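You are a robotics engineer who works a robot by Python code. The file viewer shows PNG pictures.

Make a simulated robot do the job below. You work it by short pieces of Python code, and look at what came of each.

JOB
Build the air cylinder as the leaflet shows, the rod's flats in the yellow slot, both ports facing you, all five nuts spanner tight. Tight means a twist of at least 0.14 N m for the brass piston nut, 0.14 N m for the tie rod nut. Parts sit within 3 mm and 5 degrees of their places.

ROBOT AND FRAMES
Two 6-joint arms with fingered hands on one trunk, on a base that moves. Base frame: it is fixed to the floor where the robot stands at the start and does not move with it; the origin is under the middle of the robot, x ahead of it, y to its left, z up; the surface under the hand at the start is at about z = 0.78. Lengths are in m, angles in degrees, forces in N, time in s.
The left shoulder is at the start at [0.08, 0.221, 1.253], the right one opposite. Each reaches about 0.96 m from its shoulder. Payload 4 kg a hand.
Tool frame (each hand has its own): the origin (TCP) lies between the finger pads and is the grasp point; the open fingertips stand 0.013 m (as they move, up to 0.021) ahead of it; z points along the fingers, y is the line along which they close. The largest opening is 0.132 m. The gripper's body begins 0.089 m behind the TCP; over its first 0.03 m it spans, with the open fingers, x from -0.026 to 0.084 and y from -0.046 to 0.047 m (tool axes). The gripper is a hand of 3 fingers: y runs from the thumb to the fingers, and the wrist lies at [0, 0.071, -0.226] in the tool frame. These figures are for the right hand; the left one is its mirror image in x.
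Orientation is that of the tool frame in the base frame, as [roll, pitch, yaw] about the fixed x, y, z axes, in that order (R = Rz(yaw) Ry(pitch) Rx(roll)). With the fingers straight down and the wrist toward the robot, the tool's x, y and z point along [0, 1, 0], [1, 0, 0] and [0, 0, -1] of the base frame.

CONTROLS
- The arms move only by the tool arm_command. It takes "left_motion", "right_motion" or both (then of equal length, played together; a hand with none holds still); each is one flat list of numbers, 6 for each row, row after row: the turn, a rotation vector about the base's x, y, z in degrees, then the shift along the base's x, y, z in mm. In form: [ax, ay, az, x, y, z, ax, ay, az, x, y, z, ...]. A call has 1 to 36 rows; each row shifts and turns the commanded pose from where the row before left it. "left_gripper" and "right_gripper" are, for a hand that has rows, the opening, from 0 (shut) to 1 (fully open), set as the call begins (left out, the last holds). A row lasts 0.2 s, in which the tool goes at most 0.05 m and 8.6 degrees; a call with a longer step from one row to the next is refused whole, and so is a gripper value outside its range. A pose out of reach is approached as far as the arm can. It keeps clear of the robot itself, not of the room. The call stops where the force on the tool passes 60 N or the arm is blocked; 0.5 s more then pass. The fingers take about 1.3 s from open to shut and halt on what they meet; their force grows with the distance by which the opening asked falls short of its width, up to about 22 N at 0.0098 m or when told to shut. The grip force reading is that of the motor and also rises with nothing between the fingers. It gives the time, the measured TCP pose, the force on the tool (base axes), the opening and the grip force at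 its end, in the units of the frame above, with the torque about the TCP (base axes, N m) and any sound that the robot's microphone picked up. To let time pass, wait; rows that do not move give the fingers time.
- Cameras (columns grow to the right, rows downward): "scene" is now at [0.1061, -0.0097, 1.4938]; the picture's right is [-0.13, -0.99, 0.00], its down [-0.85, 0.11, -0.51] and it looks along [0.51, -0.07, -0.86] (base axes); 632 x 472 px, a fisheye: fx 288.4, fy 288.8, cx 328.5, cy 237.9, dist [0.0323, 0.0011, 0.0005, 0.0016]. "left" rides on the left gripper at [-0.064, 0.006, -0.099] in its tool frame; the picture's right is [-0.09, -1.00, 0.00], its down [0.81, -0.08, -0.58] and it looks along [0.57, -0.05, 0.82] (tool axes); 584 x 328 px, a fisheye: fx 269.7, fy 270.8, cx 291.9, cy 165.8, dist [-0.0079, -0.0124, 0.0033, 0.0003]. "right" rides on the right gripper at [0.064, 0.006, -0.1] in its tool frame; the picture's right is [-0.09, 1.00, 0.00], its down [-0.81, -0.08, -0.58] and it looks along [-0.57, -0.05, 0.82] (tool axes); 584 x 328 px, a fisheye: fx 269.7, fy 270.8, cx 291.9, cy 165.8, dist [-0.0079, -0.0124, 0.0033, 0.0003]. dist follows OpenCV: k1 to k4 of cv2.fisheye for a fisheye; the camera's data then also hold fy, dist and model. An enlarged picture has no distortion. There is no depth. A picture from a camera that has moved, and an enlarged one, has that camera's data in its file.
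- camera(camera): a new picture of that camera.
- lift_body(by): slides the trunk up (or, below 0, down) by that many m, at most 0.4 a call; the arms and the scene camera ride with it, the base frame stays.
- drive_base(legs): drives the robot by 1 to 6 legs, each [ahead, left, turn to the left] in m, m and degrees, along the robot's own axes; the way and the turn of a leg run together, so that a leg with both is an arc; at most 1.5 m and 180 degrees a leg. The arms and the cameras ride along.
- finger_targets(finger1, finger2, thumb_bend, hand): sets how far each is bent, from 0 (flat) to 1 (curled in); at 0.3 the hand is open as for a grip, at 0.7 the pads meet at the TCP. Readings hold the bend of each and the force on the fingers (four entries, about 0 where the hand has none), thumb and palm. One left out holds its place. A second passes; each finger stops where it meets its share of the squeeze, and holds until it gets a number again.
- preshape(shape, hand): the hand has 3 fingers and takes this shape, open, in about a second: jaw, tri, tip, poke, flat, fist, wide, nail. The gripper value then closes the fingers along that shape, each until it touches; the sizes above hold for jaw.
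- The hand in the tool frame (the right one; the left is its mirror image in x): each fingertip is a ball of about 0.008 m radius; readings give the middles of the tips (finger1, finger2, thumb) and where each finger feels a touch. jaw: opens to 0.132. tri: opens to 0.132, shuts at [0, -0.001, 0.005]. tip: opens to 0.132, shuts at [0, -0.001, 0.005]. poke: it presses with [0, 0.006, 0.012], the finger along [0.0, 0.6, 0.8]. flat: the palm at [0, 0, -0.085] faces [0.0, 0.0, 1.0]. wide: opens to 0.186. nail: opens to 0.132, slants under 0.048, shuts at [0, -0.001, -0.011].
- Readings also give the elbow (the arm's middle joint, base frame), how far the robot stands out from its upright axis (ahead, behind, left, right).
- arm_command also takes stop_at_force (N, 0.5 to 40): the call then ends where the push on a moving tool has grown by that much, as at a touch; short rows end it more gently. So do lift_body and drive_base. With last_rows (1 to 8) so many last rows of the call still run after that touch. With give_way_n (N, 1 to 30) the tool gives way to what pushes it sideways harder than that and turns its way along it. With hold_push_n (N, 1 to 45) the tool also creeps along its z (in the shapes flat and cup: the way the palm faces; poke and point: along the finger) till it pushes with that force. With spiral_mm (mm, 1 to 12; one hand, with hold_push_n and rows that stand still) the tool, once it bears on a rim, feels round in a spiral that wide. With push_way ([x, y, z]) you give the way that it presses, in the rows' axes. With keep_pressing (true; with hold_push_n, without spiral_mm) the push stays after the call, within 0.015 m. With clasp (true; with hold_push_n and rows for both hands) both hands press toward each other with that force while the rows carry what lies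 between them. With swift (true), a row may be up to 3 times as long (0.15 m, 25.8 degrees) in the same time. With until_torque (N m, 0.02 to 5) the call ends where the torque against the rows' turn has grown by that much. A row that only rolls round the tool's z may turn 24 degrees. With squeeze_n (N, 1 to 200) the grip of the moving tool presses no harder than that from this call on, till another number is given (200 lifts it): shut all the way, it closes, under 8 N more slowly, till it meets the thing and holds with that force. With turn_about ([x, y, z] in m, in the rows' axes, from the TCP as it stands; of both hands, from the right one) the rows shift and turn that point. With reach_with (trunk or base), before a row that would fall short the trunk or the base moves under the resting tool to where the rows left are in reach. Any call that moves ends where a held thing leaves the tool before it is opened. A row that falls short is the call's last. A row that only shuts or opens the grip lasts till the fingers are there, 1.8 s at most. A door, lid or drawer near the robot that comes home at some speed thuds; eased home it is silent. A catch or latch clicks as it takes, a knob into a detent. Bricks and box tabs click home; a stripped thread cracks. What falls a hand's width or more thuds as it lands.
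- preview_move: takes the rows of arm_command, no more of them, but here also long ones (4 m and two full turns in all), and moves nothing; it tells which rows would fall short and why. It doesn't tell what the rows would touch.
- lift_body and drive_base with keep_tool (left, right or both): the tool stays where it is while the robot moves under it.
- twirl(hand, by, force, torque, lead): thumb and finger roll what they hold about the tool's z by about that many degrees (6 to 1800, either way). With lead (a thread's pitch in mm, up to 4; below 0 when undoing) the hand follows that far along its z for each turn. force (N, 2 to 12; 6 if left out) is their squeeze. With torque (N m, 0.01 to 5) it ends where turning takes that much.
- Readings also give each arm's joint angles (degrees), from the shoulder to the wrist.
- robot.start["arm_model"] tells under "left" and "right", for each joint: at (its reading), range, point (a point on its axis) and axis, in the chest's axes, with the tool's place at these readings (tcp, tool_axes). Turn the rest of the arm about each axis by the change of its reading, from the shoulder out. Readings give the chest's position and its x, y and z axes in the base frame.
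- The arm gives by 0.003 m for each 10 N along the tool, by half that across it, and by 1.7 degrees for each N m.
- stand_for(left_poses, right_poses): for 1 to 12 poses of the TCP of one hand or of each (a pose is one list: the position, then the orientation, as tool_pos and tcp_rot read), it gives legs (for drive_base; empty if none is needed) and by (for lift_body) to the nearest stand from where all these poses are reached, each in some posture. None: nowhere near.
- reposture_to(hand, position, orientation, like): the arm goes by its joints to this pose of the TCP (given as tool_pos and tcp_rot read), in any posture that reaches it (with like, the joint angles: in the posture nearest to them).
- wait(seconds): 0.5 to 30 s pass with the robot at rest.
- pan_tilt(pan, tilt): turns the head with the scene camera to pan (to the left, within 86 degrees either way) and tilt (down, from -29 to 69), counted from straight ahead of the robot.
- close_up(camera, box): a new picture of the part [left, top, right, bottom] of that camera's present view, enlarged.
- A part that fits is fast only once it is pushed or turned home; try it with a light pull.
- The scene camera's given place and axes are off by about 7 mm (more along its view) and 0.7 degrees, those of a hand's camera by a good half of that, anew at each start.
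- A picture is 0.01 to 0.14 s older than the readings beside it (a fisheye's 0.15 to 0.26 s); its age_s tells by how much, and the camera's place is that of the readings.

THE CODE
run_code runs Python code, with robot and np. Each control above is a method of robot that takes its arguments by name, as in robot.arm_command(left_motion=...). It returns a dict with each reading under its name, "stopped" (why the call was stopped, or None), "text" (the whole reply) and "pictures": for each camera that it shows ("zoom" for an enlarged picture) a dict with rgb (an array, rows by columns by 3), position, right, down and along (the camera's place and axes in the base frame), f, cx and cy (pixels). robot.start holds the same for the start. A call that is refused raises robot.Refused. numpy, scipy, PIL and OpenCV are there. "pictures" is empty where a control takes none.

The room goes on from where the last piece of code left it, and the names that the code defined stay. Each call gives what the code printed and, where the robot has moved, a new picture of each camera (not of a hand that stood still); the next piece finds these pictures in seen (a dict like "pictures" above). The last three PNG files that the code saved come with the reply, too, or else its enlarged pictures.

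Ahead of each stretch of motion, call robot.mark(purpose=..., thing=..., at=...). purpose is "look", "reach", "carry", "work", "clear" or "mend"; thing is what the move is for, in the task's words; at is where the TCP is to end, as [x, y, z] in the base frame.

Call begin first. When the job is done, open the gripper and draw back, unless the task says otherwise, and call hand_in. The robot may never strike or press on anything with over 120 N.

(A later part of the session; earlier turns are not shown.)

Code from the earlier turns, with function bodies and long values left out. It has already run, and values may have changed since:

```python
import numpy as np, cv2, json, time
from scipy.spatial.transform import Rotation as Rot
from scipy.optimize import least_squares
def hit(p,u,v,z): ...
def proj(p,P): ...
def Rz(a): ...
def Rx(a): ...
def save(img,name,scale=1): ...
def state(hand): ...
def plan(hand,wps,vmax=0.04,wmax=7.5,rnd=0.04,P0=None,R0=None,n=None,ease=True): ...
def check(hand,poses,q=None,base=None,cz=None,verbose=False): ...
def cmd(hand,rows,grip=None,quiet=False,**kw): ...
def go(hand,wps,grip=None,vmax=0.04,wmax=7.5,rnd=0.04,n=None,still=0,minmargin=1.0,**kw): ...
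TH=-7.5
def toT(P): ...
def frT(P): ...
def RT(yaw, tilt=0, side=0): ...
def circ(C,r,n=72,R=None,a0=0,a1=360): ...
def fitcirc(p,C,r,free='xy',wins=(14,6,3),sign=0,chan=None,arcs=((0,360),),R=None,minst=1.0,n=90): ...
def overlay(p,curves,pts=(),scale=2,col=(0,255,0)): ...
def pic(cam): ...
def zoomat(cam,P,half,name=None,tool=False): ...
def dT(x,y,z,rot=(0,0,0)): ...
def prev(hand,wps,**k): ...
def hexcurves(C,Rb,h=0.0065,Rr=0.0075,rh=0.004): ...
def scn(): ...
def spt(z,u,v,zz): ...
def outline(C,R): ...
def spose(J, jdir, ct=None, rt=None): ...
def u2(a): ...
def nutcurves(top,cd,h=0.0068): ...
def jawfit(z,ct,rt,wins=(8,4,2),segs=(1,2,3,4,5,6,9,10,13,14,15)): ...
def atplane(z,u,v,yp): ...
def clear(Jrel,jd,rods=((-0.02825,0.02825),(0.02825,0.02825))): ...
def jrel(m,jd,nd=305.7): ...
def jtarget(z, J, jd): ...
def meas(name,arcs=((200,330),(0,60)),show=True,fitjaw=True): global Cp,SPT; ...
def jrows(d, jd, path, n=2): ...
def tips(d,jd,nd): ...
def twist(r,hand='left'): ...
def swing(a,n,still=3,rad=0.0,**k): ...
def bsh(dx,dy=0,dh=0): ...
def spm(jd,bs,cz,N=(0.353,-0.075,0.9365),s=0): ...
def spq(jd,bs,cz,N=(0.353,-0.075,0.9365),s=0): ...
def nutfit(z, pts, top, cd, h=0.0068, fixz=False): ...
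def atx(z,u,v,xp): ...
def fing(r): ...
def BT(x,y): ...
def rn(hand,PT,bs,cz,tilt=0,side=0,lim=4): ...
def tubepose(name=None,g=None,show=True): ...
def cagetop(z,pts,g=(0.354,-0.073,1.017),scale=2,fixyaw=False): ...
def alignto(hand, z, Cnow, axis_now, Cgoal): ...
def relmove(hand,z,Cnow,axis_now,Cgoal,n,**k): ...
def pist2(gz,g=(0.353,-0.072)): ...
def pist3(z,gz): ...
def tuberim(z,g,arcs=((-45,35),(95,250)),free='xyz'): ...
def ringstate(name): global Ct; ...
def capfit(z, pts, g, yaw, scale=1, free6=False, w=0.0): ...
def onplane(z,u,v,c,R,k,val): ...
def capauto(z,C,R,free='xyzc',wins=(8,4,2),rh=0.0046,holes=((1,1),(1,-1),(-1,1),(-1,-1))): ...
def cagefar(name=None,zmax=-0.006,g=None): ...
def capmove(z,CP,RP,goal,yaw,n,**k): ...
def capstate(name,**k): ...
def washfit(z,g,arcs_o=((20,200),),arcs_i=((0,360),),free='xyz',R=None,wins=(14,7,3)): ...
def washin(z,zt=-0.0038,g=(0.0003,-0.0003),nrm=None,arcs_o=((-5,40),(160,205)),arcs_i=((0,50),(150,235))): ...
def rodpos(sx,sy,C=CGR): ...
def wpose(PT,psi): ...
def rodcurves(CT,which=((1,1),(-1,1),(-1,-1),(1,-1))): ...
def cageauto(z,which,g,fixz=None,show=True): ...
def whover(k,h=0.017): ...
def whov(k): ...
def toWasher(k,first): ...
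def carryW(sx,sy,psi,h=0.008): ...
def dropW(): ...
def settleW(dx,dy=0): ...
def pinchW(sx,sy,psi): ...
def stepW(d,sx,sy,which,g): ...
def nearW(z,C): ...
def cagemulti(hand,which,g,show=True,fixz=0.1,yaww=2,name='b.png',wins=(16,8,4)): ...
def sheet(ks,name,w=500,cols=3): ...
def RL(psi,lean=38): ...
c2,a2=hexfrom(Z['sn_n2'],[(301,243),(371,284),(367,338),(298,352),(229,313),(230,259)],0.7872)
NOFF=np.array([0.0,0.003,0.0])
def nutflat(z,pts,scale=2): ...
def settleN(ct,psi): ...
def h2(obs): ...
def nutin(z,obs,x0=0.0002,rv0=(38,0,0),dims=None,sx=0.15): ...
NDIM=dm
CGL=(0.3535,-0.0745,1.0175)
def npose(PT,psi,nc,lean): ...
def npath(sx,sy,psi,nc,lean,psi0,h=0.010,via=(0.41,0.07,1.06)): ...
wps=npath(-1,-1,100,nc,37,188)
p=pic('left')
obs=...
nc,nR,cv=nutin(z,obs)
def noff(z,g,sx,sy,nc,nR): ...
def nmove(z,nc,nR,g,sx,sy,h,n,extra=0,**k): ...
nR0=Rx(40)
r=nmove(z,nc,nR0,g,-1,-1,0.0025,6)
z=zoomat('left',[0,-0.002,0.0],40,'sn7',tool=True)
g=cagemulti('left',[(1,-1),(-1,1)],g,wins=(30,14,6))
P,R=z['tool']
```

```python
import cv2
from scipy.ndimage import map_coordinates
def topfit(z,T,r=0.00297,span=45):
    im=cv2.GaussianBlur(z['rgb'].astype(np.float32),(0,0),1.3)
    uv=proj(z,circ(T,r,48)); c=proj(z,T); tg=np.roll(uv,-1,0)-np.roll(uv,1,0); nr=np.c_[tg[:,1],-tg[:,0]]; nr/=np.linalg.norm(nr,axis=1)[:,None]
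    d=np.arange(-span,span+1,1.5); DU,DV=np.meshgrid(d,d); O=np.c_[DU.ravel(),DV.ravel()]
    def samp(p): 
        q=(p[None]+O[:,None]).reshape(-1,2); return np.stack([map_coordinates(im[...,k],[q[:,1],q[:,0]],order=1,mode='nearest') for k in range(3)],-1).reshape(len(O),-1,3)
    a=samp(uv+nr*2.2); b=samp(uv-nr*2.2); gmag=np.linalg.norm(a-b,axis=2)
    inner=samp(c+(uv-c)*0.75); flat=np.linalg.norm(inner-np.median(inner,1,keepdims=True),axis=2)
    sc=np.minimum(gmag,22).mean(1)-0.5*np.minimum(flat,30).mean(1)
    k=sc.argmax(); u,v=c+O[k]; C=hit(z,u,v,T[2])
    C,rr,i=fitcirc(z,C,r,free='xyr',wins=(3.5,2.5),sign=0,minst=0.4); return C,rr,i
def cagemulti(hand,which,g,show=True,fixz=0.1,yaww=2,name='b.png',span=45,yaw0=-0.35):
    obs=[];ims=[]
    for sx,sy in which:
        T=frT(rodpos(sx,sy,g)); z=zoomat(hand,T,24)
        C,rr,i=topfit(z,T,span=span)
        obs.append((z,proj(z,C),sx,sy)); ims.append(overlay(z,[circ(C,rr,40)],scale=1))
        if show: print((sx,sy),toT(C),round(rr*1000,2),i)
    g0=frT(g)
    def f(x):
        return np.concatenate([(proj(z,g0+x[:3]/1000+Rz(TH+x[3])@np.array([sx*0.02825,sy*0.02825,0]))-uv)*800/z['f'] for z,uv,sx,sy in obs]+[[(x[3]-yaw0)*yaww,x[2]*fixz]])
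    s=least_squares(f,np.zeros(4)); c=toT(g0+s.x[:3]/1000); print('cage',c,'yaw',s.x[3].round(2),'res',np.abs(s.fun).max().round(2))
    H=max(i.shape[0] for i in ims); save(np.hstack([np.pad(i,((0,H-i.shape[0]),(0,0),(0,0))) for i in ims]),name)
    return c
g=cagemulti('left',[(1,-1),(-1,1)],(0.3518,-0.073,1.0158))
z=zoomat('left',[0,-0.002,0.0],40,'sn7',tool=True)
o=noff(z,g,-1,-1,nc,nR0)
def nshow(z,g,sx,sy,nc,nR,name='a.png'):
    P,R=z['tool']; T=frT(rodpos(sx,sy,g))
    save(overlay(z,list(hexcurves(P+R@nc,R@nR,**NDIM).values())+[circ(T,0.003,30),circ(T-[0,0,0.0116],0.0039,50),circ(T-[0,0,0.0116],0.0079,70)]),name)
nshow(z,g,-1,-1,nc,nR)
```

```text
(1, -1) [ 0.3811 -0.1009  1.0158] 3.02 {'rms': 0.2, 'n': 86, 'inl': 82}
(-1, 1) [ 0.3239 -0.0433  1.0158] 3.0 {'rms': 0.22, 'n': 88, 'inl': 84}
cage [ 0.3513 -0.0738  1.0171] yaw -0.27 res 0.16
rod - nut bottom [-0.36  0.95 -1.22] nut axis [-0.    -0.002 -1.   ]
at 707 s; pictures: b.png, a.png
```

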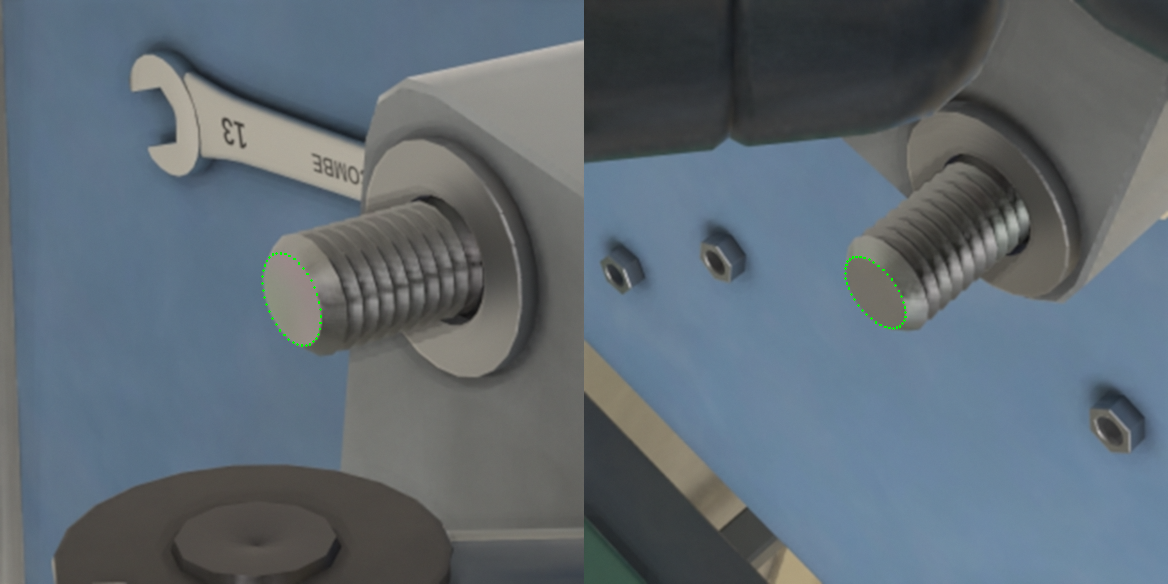

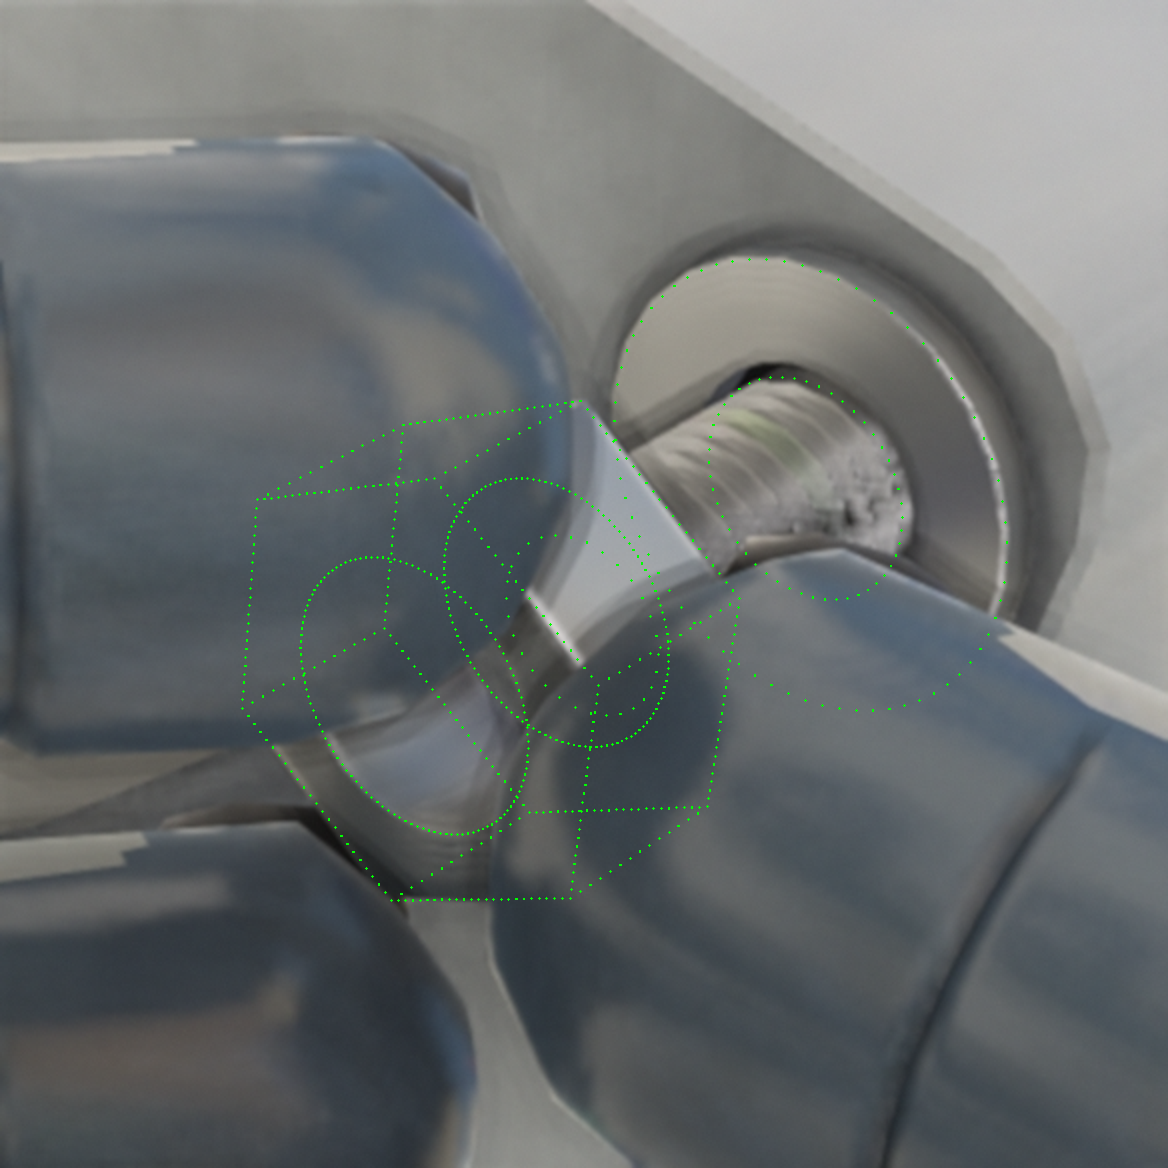

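```python
r=cmd('left',dT(-0.4,0.9,0)+dT(0,0,-0.6)+dT(0,0,-1)*6,stop_at_force=2.5)
g=cagemulti('left',[(1,-1),(-1,1)],g)
z=zoomat('left',[0,-0.002,0.0],40,'sn8',tool=True)
o=noff(z,g,-1,-1,nc,nR0); nshow(z,g,-1,-1,nc,nR)
```

```text
t 708.8 stopped: stopped in row 6 (left hand): the force on the tool changed by as much as was asked; the commanded pose now lies on the row's line, as far along as the tool got | left pos [0.3102, -0.1439, 1.0151] rot [139.9, 0.2, 92.7] F [-0.6, 0.4, -0.9] M [-0.02, 0.02, -0.02] open 0.0015 grip 5.1 ff [4.4, 4.8, 0.0, 0.0, 4.1, 0.0] q [-71.5, -15.8, 0.0, 118.2, 0.0, -102.2, 81.6]
   > left_touch: [[-0.0066, 0.0017, -0.0033], [0.0064, 0.0026, -0.0042], [0.0005, -0.0018, -0.009]]
   > left joints allow a turn about the tool's z of: [20.0, -80.0]
   > stops so far: 1
   > stopped in row 6 (left hand): the force on the tool changed by as much as was asked; the commanded pose now lies on the row's line, as far along as the tool got
(1, -1) [ 0.3839 -0.0992  1.0171] 3.07 {'rms': 0.27, 'n': 85, 'inl': 81}
(-1, 1) [ 0.3254 -0.0406  1.0171] 3.06 {'rms': 0.24, 'n': 86, 'inl': 83}
cage [ 0.352  -0.0736  1.0199] yaw -0.13 res 0.44
rod - nut bottom [ 0.13 -0.56  3.18] nut axis [ 0.    -0.004 -1.   ]
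at 709 s; pictures: scene, b.png, a.png
```

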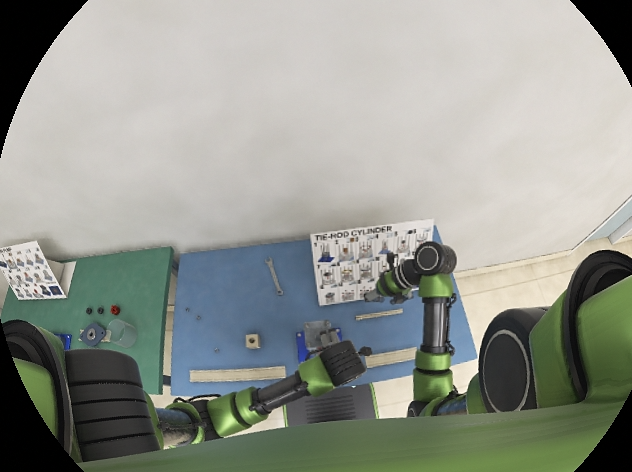

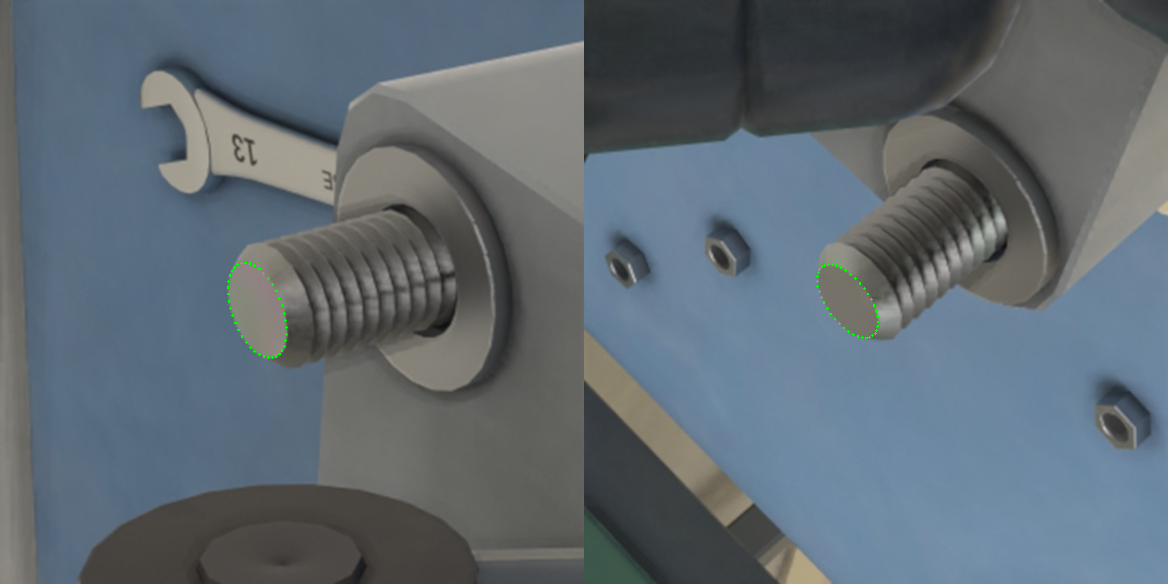

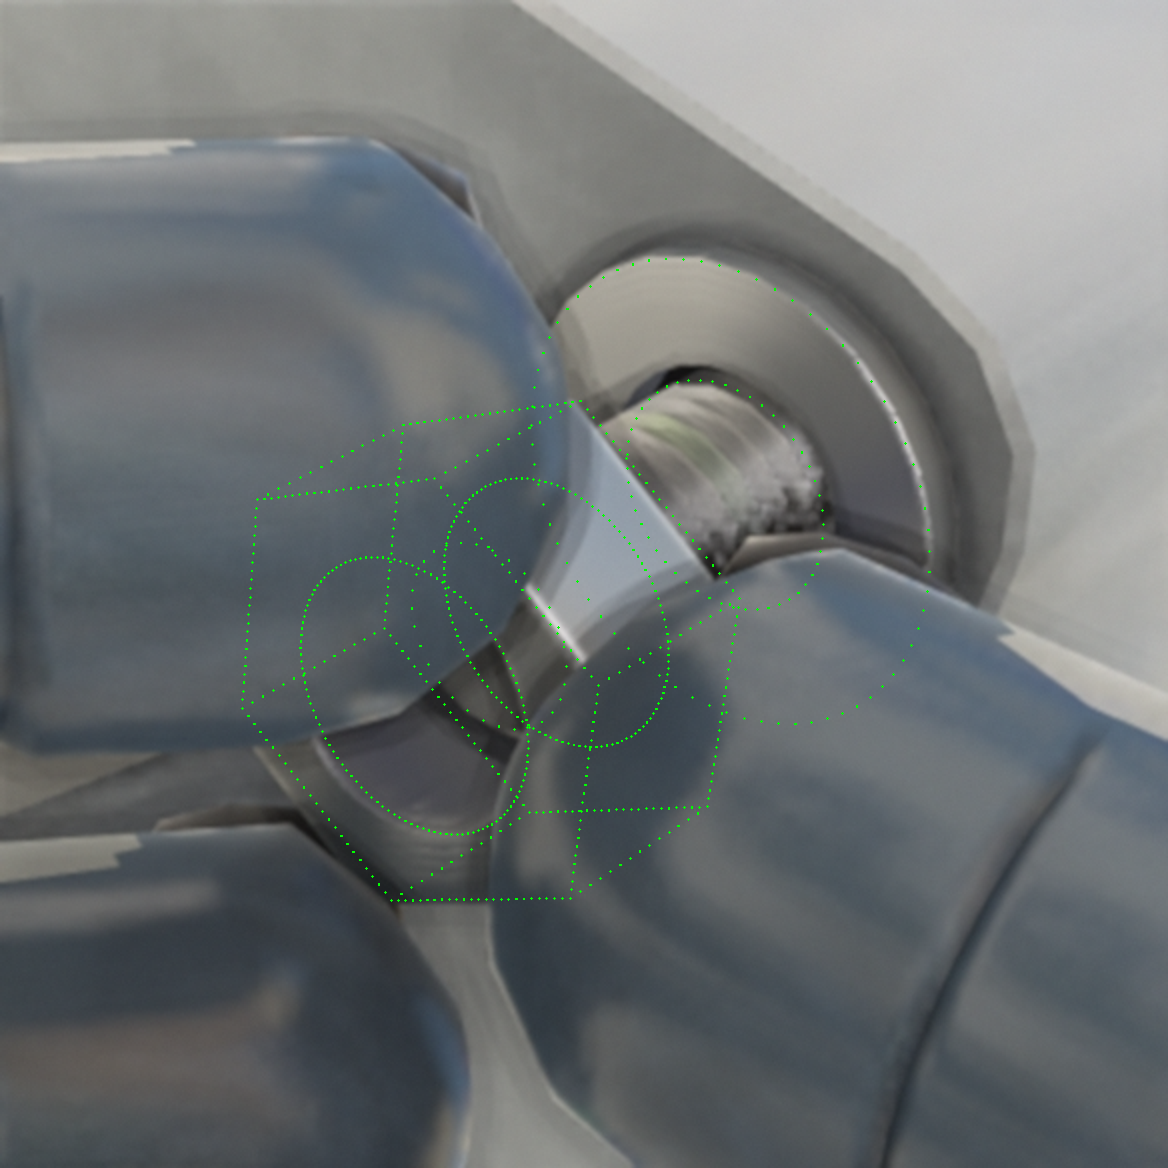

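```python
r=cmd('left',dT(0.1,-0.4,0)+dT(0,0,0)*4,hold_push_n=3,push_way=[0,0,-1])
g=cagemulti('left',[(1,-1),(-1,1)],(0.352,-0.0736,1.019),span=60)
z=zoomat('left',[0,-0.002,0.0],40,'sn9',tool=True)
o=noff(z,g,-1,-1,nc,nR0); nshow(z,g,-1,-1,nc,nR)
```

```text
t 710.2 stopped: None | left pos [0.3109, -0.1438, 1.0125] rot [139.9, 0.2, 92.7] F [-0.7, 1.8, 0.6] M [-0.03, 0.0, -0.01] open 0.0004 grip 4.9 ff [3.1, 3.9, 0.0, 0.1, 3.2, 0.0] q [-71.3, -15.8, 0.0, 117.7, 0.0, -101.8, 81.4]
   > left_mean force: [0.58, 1.0, 0.71]
   > left_touch: [[-0.0068, 0.0024, -0.0029], [0.0073, 0.0027, -0.0041], [-0.0002, -0.0025, -0.0091]]
   > right_mean force: [-0.07, -0.18, -0.23]
   > left joints allow a turn about the tool's z of: [20.0, -80.0]
   > stops so far: 1
(1, -1) [ 0.3796 -0.1036  1.019 ] 2.92 {'rms': 0.24, 'n': 86, 'inl': 82}
(-1, 1) [ 0.3241 -0.048   1.019 ] 2.89 {'rms': 0.2, 'n': 88, 'inl': 83}
cage [ 0.3531 -0.0741  1.0177] yaw -0.16 res 0.38
rod - nut bottom [ 0.41 -0.58  3.72] nut axis [ 0.001 -0.003 -1.   ]
at 710 s; pictures: scene, b.png, a.png
```

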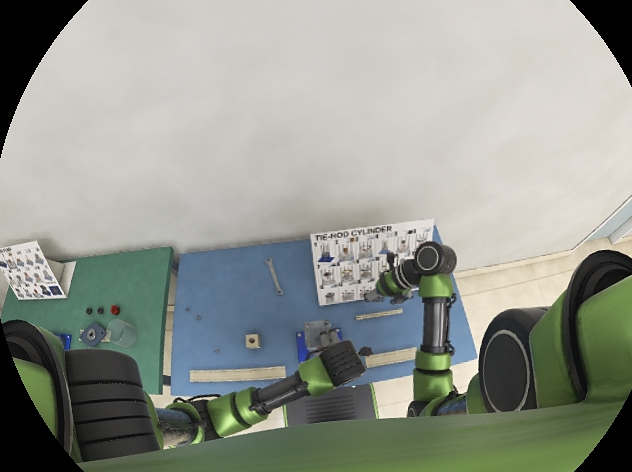

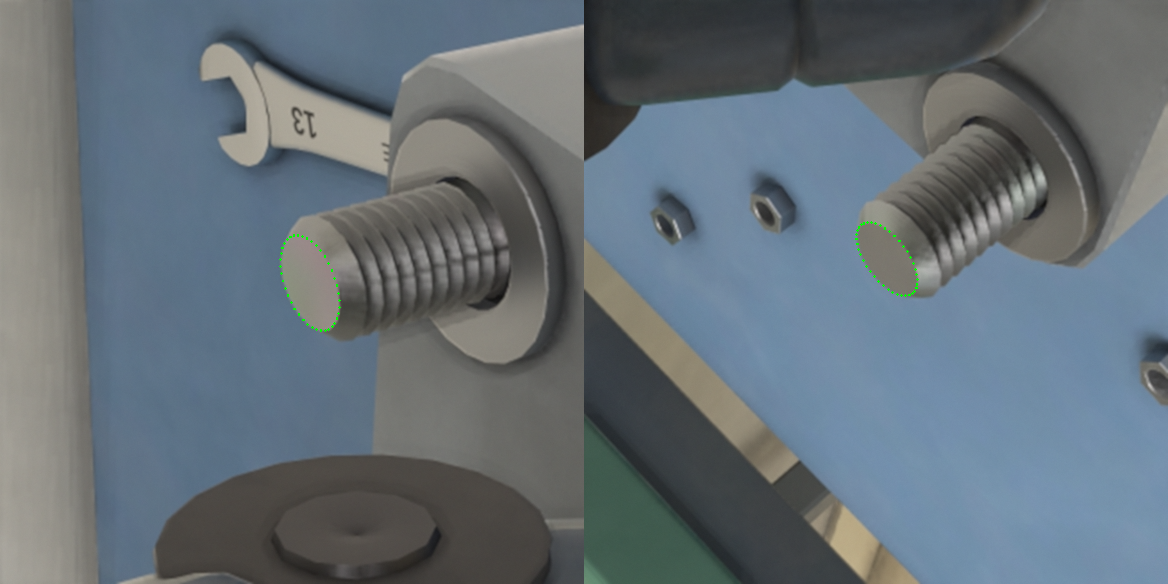

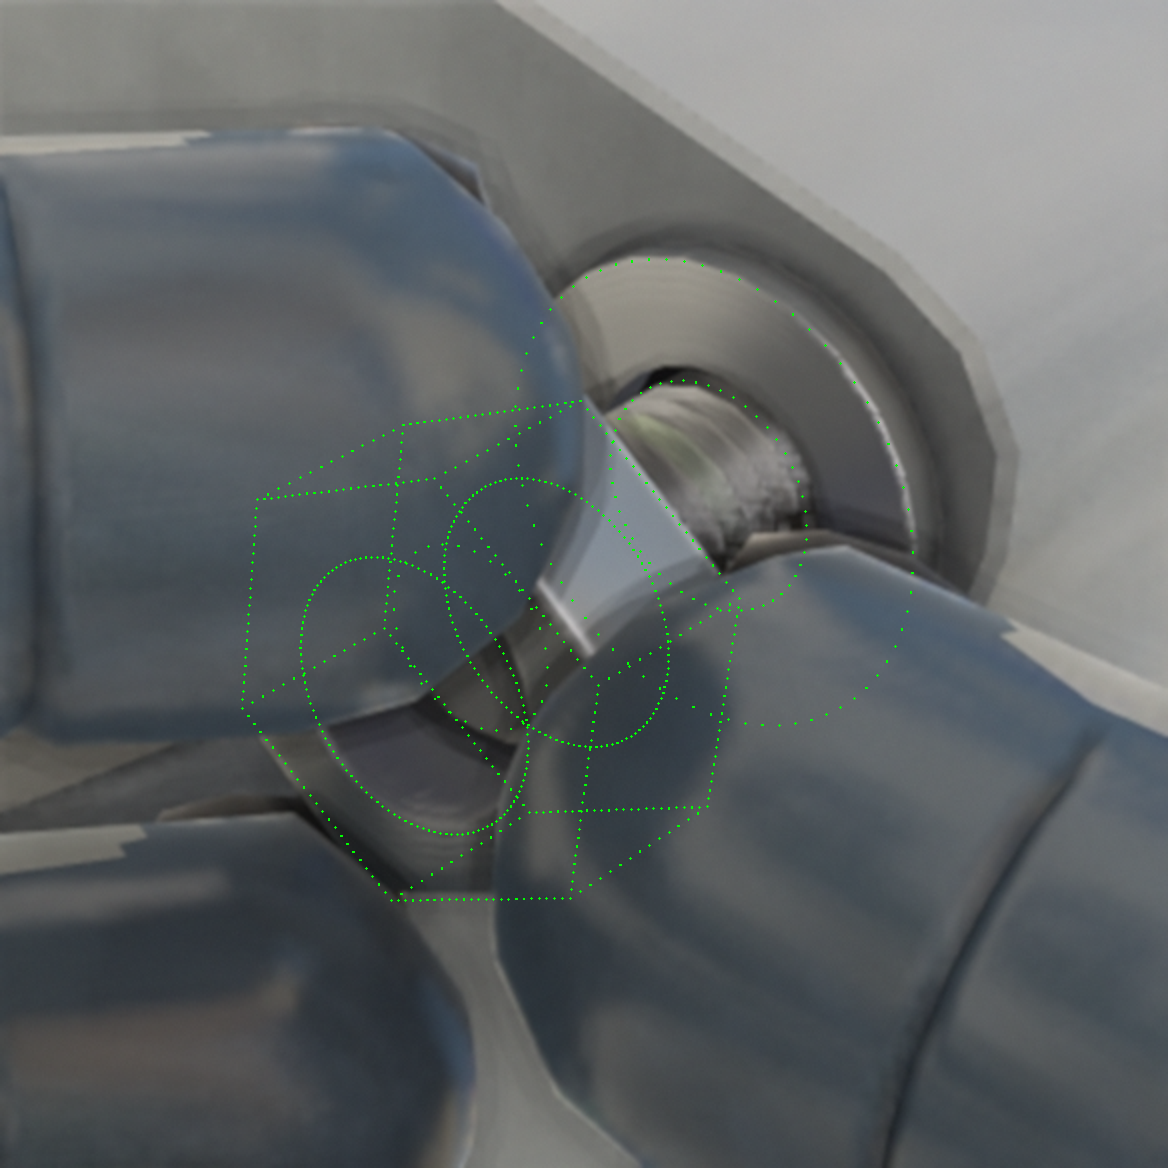

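```python
def dropN():
    P0=state('left')[0]
    robot.mark(purpose='clear',thing='tie rod nut',at=[float(x) for x in P0+[0,0,0.03]])
    r=cmd('left',dT(0,0,-0.5)*2+dT(0,0,0)+dT(0,0,2)+dT(0,0,4)+dT(0,0,6)+dT(0,0,6),grip=0.13,squeeze_n=200)
    z=zoomat('left',[0,-0.012,0.012],40,'nd',tool=True); save(z['rgb'],'a.png',2); return r
r=dropN()
```

```text
t 713.0 stopped: None | left pos [0.3116, -0.1447, 1.0298] rot [139.9, 0.2, 92.7] F [0.2, 0.3, -1.0] M [0.01, -0.03, 0.04] open 0.0169 grip 0.1 ff [0.0, 0.1, 0.0, 0.1, 0.0, 0.1] q [-71.4, -15.4, 0.0, 120.3, 0.0, -104.7, 81.5]
   > left joints allow a turn about the tool's z of: [10.0, -80.0]
   > stops so far: 1
at 713 s; pictures: scene, left, a.png
```

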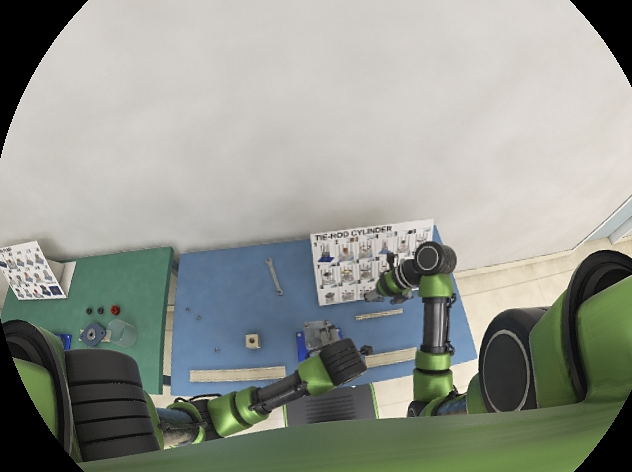

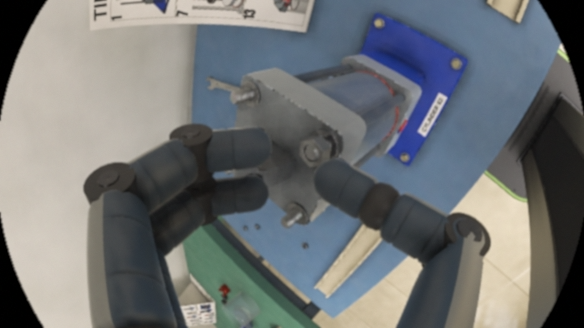

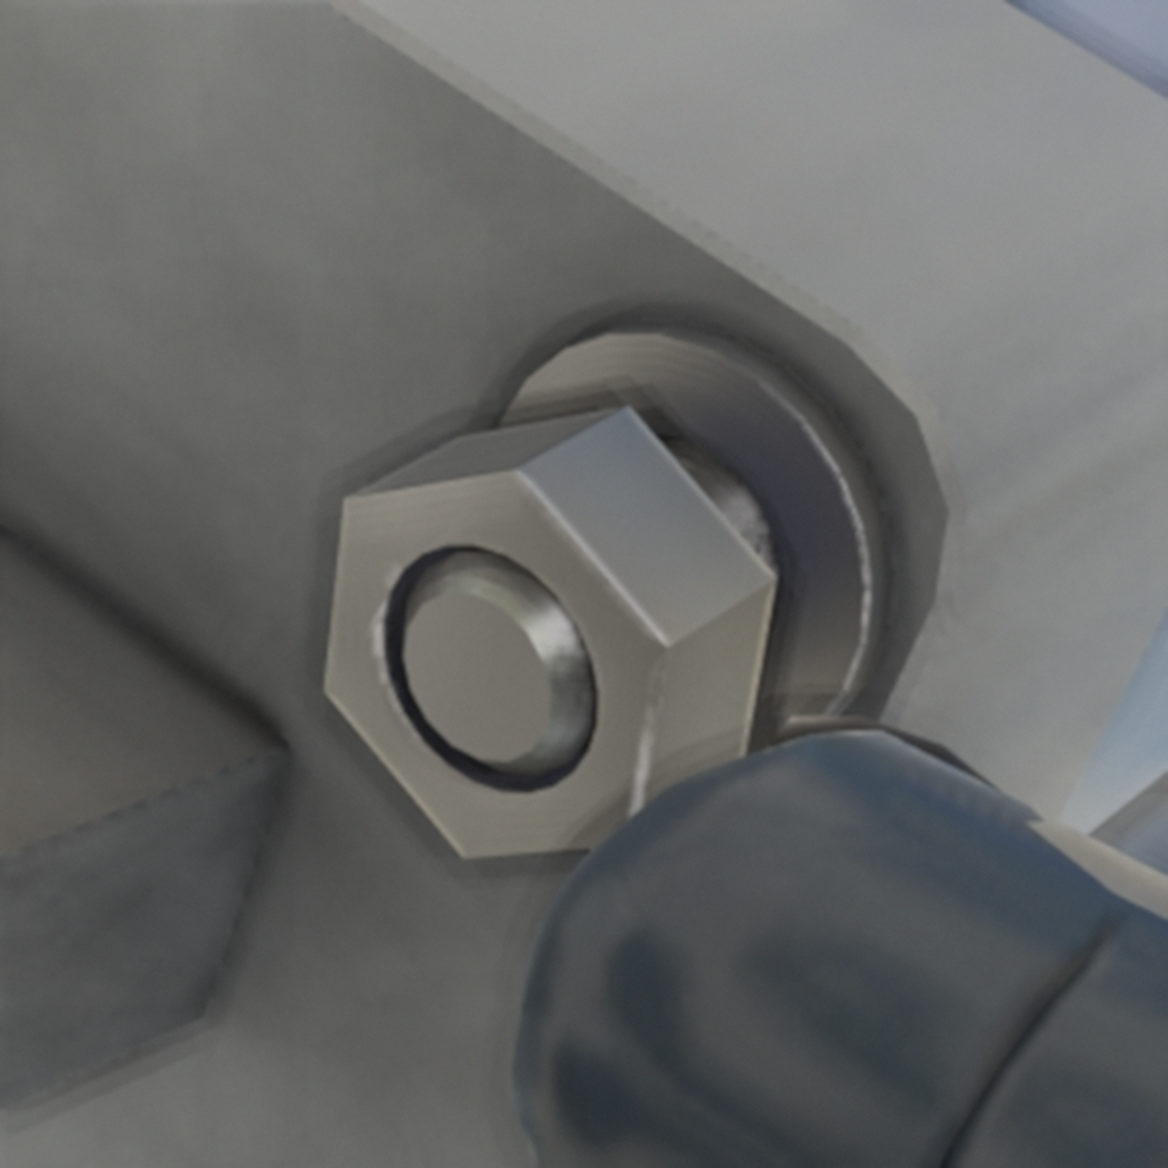

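```python
import linecache
ks=[k for k in linecache.cache if k.startswith('code')]
print(len(ks),ks[:3],ks[-3:])
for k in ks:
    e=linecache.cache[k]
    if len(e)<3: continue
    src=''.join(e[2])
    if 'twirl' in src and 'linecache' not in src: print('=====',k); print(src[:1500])
hits=[k for k in ks if len(linecache.cache[k])>2 and ('S6' in ''.join(linecache.cache[k][2]) or 'B5' in ''.join(linecache.cache[k][2]) or "'r10" in ''.join(linecache.cache[k][2]))]
print(hits)
```

```text
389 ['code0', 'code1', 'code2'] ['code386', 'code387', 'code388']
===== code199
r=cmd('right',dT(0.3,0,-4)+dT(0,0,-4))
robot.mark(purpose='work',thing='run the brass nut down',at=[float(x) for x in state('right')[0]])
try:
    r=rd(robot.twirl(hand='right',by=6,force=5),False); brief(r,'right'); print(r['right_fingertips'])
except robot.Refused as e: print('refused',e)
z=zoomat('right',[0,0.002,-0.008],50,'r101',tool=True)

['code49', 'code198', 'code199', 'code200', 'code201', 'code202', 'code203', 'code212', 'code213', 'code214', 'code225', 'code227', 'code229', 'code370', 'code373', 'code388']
at 713 s; pictures: none, as the robot has not moved
```

```python
def toNut(c,psi,mid,h=0.005,do=True):
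    P0,R0=state('left'); R1=RT(psi); Pg=np.array(c)-R1@(NOFF+[0,0,h])
    wps=[(P0+[0,0,0.03],None)]+mid+[(Pg+[0,0,0.045],RL(psi,3)),(Pg,R1)]
    print(prev('left',wps,vmax=0.04,rnd=0.03))
    if do:
        robot.mark(purpose='reach',thing='tie rod nut',at=[float(c[0]),float(c[1]),0.778])
        r=go('left',wps,grip=0.15,vmax=0.04,rnd=0.03)
        z=zoomat('left',[0,0.003,0.004],35,'sn2',tool=True); save(z['rgb'],'a.png',2); return z
    check('left',plan('left',wps,vmax=0.04,rnd=0.03),verbose=True)
mid=[(frT([0.34,0.06,1.055]),RL(104,38)),(frT([0.37,0.27,0.92]),RL(110,22))]
toNut(c2,110.4,mid,do=False)
```

```text
((np.float64(4.2), np.float64(14.3), array([  33.,    2.,    0.,   64.,   -8., -105.,  -12.])), 16, "left hand would fall short: row 11, 12, 13, 14 (row 11: the arm would meet the robot's body; short by 0.037 m and 3.0 degrees; another posture of the arm reaches the last")
[ 0.312 -0.145  1.03 ] [ -71.  -16.    0.  121.   -0. -105.   81.] 10
[ 0.312 -0.143  1.048] [ -70.  -15.    0.  123.   -0. -108.   80.] 7
[ 0.319 -0.109  1.059] [ -67.  -20.    0.  129.    0. -109.   78.] 6
[ 0.327 -0.071  1.058] [ -61.  -25.    0.  132.    1. -107.   74.] 8
[ 0.335 -0.034  1.056] [ -55.  -30.    0.  135.    1. -106.   68.] 9
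[0.343 0.003 1.054] [ -45.  -35.    0.  137.    2. -104.   59.] 10
[0.351 0.038 1.04 ] [ -32.  -37.    0.  137.    3. -102.   47.] 10
[0.36  0.069 1.02 ] [ -18.  -38.    0.  134.    4. -101.   34.] 13
[0.369 0.099 0.999] [  -4.  -36.    0.  130.    3. -102.   21.] 13
[0.377 0.13  0.979] [   8.  -34.    0.  126.    2. -103.   10.] 12
[0.386 0.161 0.958] [  18.  -30.    0.  121.    0. -104.    1.] 11
[0.395 0.192 0.938] [  25.  -25.    0.  115.   -2. -105.   -6.] 10
[0.401 0.22  0.913] [  30.  -20.    0.  107.   -4. -107.  -11.] 8
[0.404 0.236 0.881] [  32.  -14.    0.   97.   -6. -110.  -13.] 5
[0.405 0.249 0.849] [  33.   -7.    0.   84.   -8. -111.  -13.] 4
[0.406 0.255 0.811] [  33.   -1.    0.   70.   -8. -108.  -13.] 7
[0.406 0.255 0.792] [  33.    2.    0.   64.   -8. -105.  -12.] 10
at 713 s; pictures: scene
```

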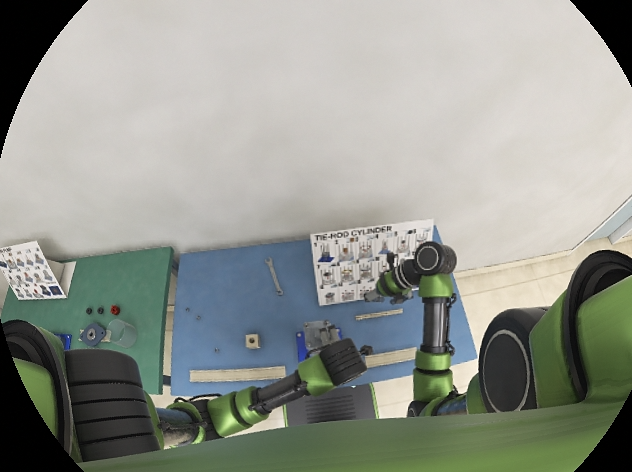

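```python
def tryN(c,psi,mid,h=0.005):
    P0,R0=state('left'); R1=RT(psi); Pg=np.array(c)-R1@(NOFF+[0,0,h])
    wps=[(P0+[0,0,0.03],None)]+mid+[(Pg+[0,0,0.045],RL(psi,3)),(Pg,R1)]
    print(prev('left',wps,vmax=0.04,rnd=0.03))
mA=[(frT([0.39,0.05,1.055]),RL(120,37)),(frT([0.41,0.24,0.89]),RL(160,12))]
tryN(c2,170.4,mA)
mB=[(frT([0.39,0.05,1.055]),RL(105,37)),(frT([0.42,0.24,0.88]),RL(110,16))]
tryN(c2,110.4,mB)
```

```text
((np.float64(5.6), np.float64(11.2), array([ 44.,  -0.,   0.,  66.,  23., -99.,  33.])), 16, 'every row is in reach')
((np.float64(4.3), np.float64(11.8), array([  33.,    2.,    0.,   64.,   -8., -105.,  -12.])), 16, 'every row is in reach')
at 713 s; pictures: scene
```

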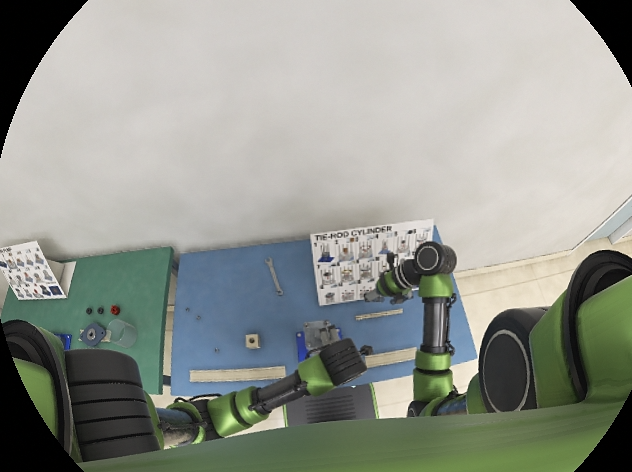

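```python
z=toNut(c2,110.4,mB)
```

```text
((np.float64(4.3), np.float64(11.8), array([  33.,    2.,    0.,   64.,   -8., -105.,  -12.])), 16, 'every row is in reach')
t 716.7 stopped: None | left pos [0.4049, 0.2554, 0.7922] rot [179.9, 0.3, 102.6] F [-0.3, -0.4, -0.6] M [-0.02, 0.02, 0.03] open 0.0203 grip 0.0 ff [0.0, 0.0, 0.1, 0.0, 0.0, 0.0] q [33.2, 1.0, 0.0, 64.5, -8.5, -104.5, -12.4]
   > left joints allow a turn about the tool's z of: [150.0, -180.0]
   > stops so far: 1
at 717 s; pictures: scene, left, a.png
```

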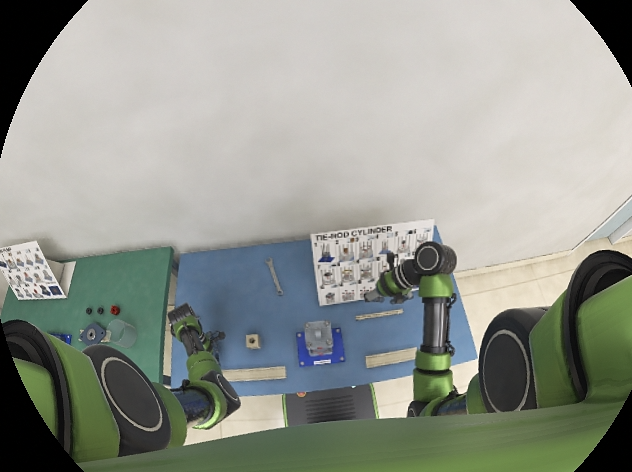

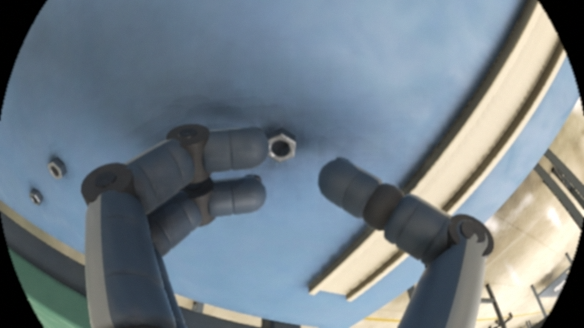

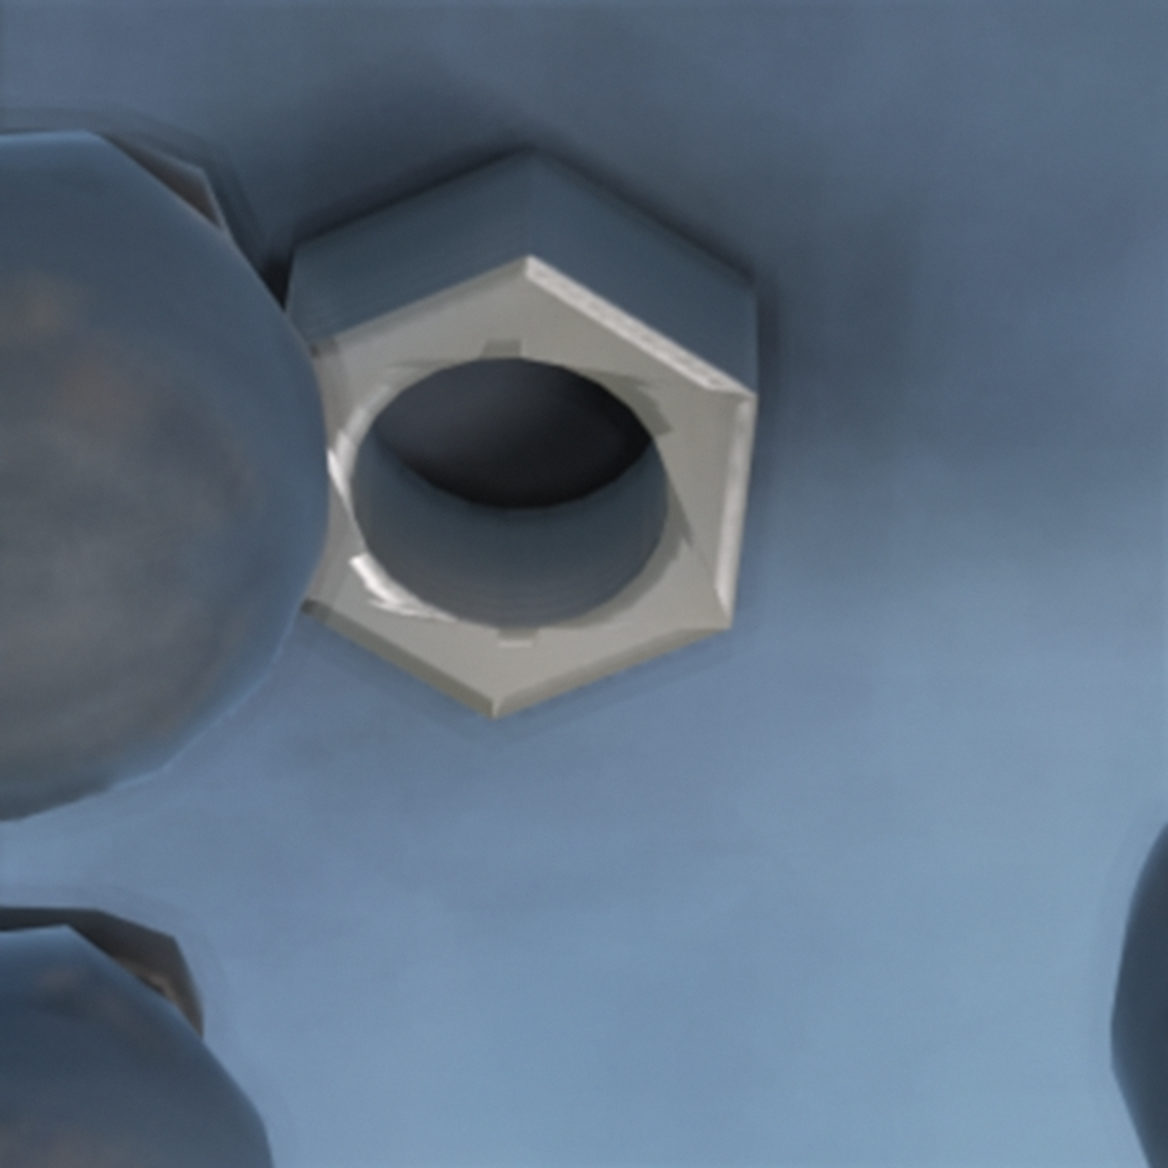

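```python
c,a,ct=nutflat(z,[(528,255),(756,393),(732,628),(495,719),(272,588),(288,357)])
def settleN(ct,psi):
    R=RT(psi); d=toT(R@np.array([ct[0]-0.0002,ct[1]-0.0025,0]))*1000; h=(ct[2]*1000+6.6+1.8)-1.5
    n=int(np.ceil(h/3.5))
    rows=dT(d[0],d[1],-1.5)+dT(0,0,-(h-1.5)/n)*n+dT(0,0,0)*3
    r=cmd('left',rows,hold_push_n=3)
    z=zoomat('left',[0,0.003,-0.006],35,'sn3',tool=True); save(z['rgb'],'a.png',2); return z
z=settleN(ct,110.4)
```

```text
nut [0.3712 0.3072 0.7869] R 0.00753 corner dir -9.7
in tool [-1.9   5.3   5.61]
t 718.5 stopped: None | left pos [0.4072, 0.2537, 0.7776] rot [-179.9, 0.2, 102.6] F [-0.9, 1.1, 6.0] M [-0.06, 0.13, 0.0] open 0.0201 grip 0.1 ff [0.0, 0.0, 0.0, 0.0, 5.9, 0.0] q [32.6, 2.9, 0.0, 59.6, -8.1, -101.7, -11.5]
   > left_mean force: [-1.55, -0.57, 6.78]
   > left_touch: [-, -, [0.0009, -0.0168, -0.0017]]
   > right_mean force: [-0.05, 0.21, -0.03]
   > left joints allow a turn about the tool's z of: [150.0, -180.0]
   > stops so far: 1
at 719 s; pictures: scene, left, a.png
```

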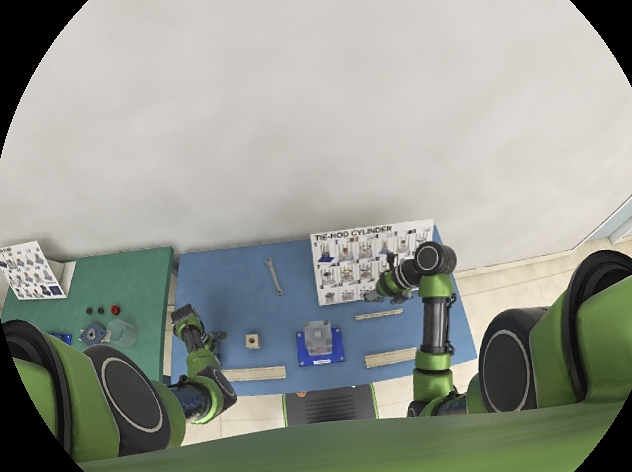

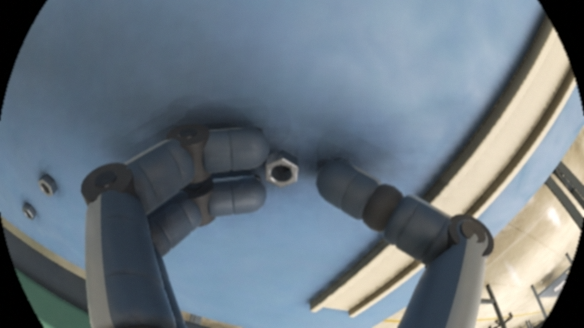

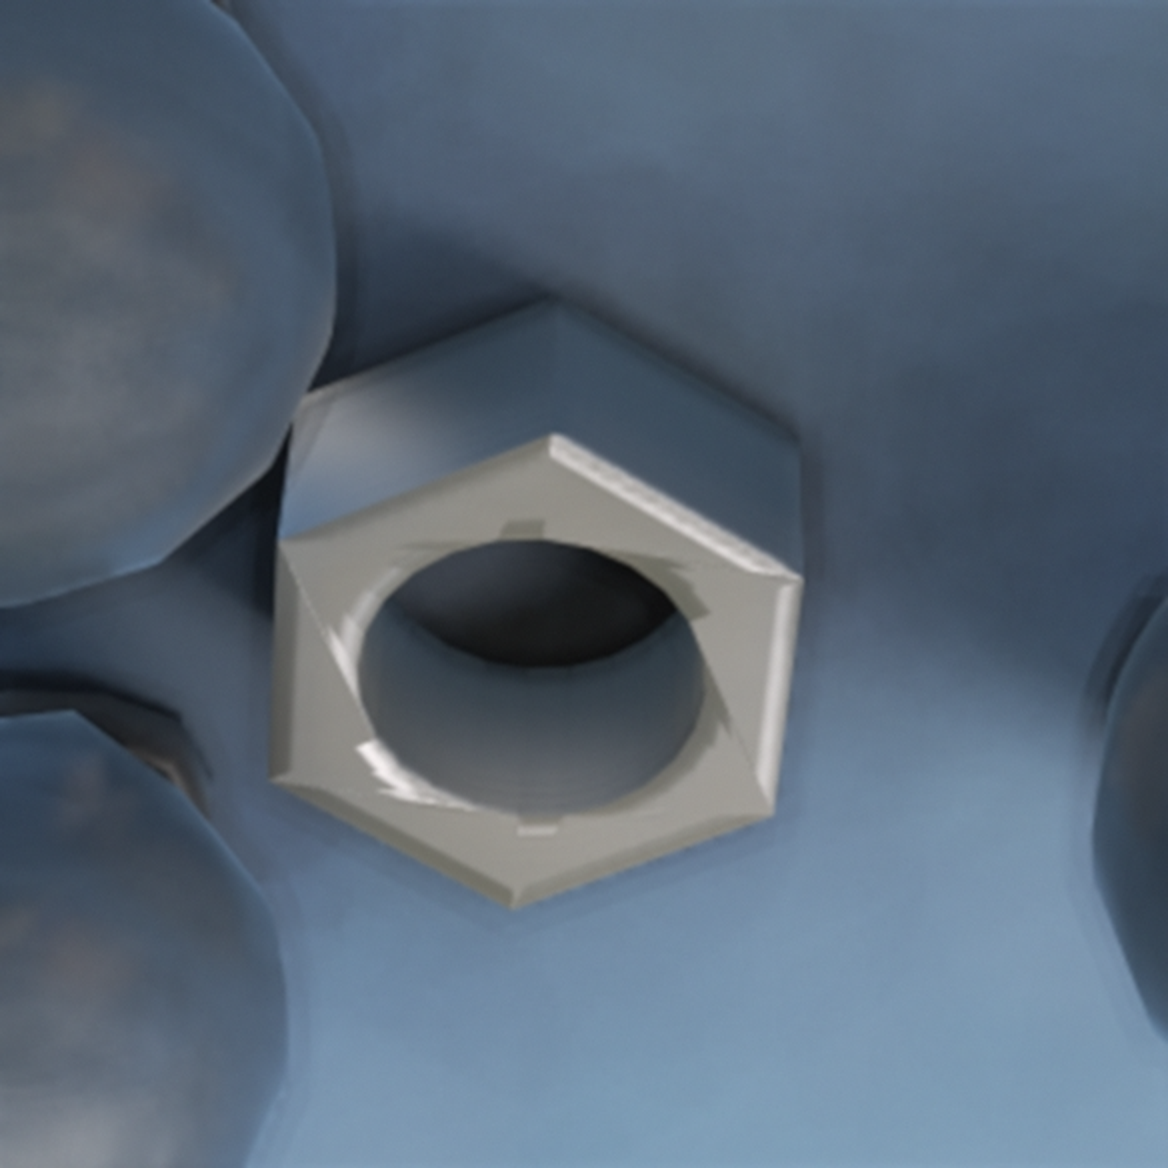

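```python
def pinchN(sx,sy):
    r=cmd('left',dT(0,0,0)*6,grip=0,squeeze_n=5,hold_push_n=3)
    ff=r['left_finger forces']
    if min(ff[0],ff[1],ff[4])>1.5:
        robot.mark(purpose='carry',thing='tie rod nut',at=[float(x) for x in frT(rodpos(sx,sy))])
        r=cmd('left',dT(0,0,2)+dT(0,0,3)+dT(0,0,5)+dT(0,0,8))
    z=zoomat('left',[0,0.003,-0.006],35,'sn5',tool=True); P,R=z['tool']
    save(overlay(z,list(hexcurves(P+R@np.array([0.44,1.03,-3.72])/1000,R@Rot.from_rotvec([35.6,2.1,-0.7],degrees=True).as_matrix(),**NDIM).values())),'a.png'); print(r['left_fingertips']); return z
z=pinchN(-1,1)
```

```text
t 720.5 stopped: None | left pos [0.407, 0.2537, 0.7784] rot [180.0, 0.2, 102.7] F [-0.7, -0.5, 4.3] M [0.01, -0.04, 0.03] open 0.0022 grip 5.3 ff [4.2, 3.2, 0.1, 0.0, 5.1, 0.0] q [32.7, 2.8, 0.0, 59.7, -8.1, -101.5, -11.5]
   > left_mean force: [-0.14, -0.13, 2.5]
   > left_touch: [[-0.0067, 0.0039, -0.0054], [0.0069, 0.0042, -0.0052], [-0.0001, -0.0035, -0.0076]]
   > right_mean force: [-0.18, -0.01, -0.05]
   > left joints allow a turn about the tool's z of: [150.0, -180.0]
   > stops so far: 1
t 721.9 stopped: None | left pos [0.4072, 0.2539, 0.795] rot [180.0, 0.2, 102.7] F [0.5, -0.7, 0.5] M [-0.02, 0.01, -0.02] open 0.0008 grip 5.1 ff [3.4, 4.0, 0.1, 0.0, 3.8, 0.0] q [32.7, 0.9, 0.0, 65.3, -8.2, -105.2, -12.1]
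   > left_touch: [[-0.0072, 0.0028, -0.0039], [0.0071, 0.0036, -0.0037], [0.0001, -0.0031, -0.0096]]
   > left joints allow a turn about the tool's z of: [150.0, -180.0]
   > stops so far: 1
[[-0.0117, 0.008, -0.0093], [0.0117, 0.0088, -0.0107], [0.0001, -0.0081, -0.0128]]
at 722 s; pictures: scene, left, a.png
```

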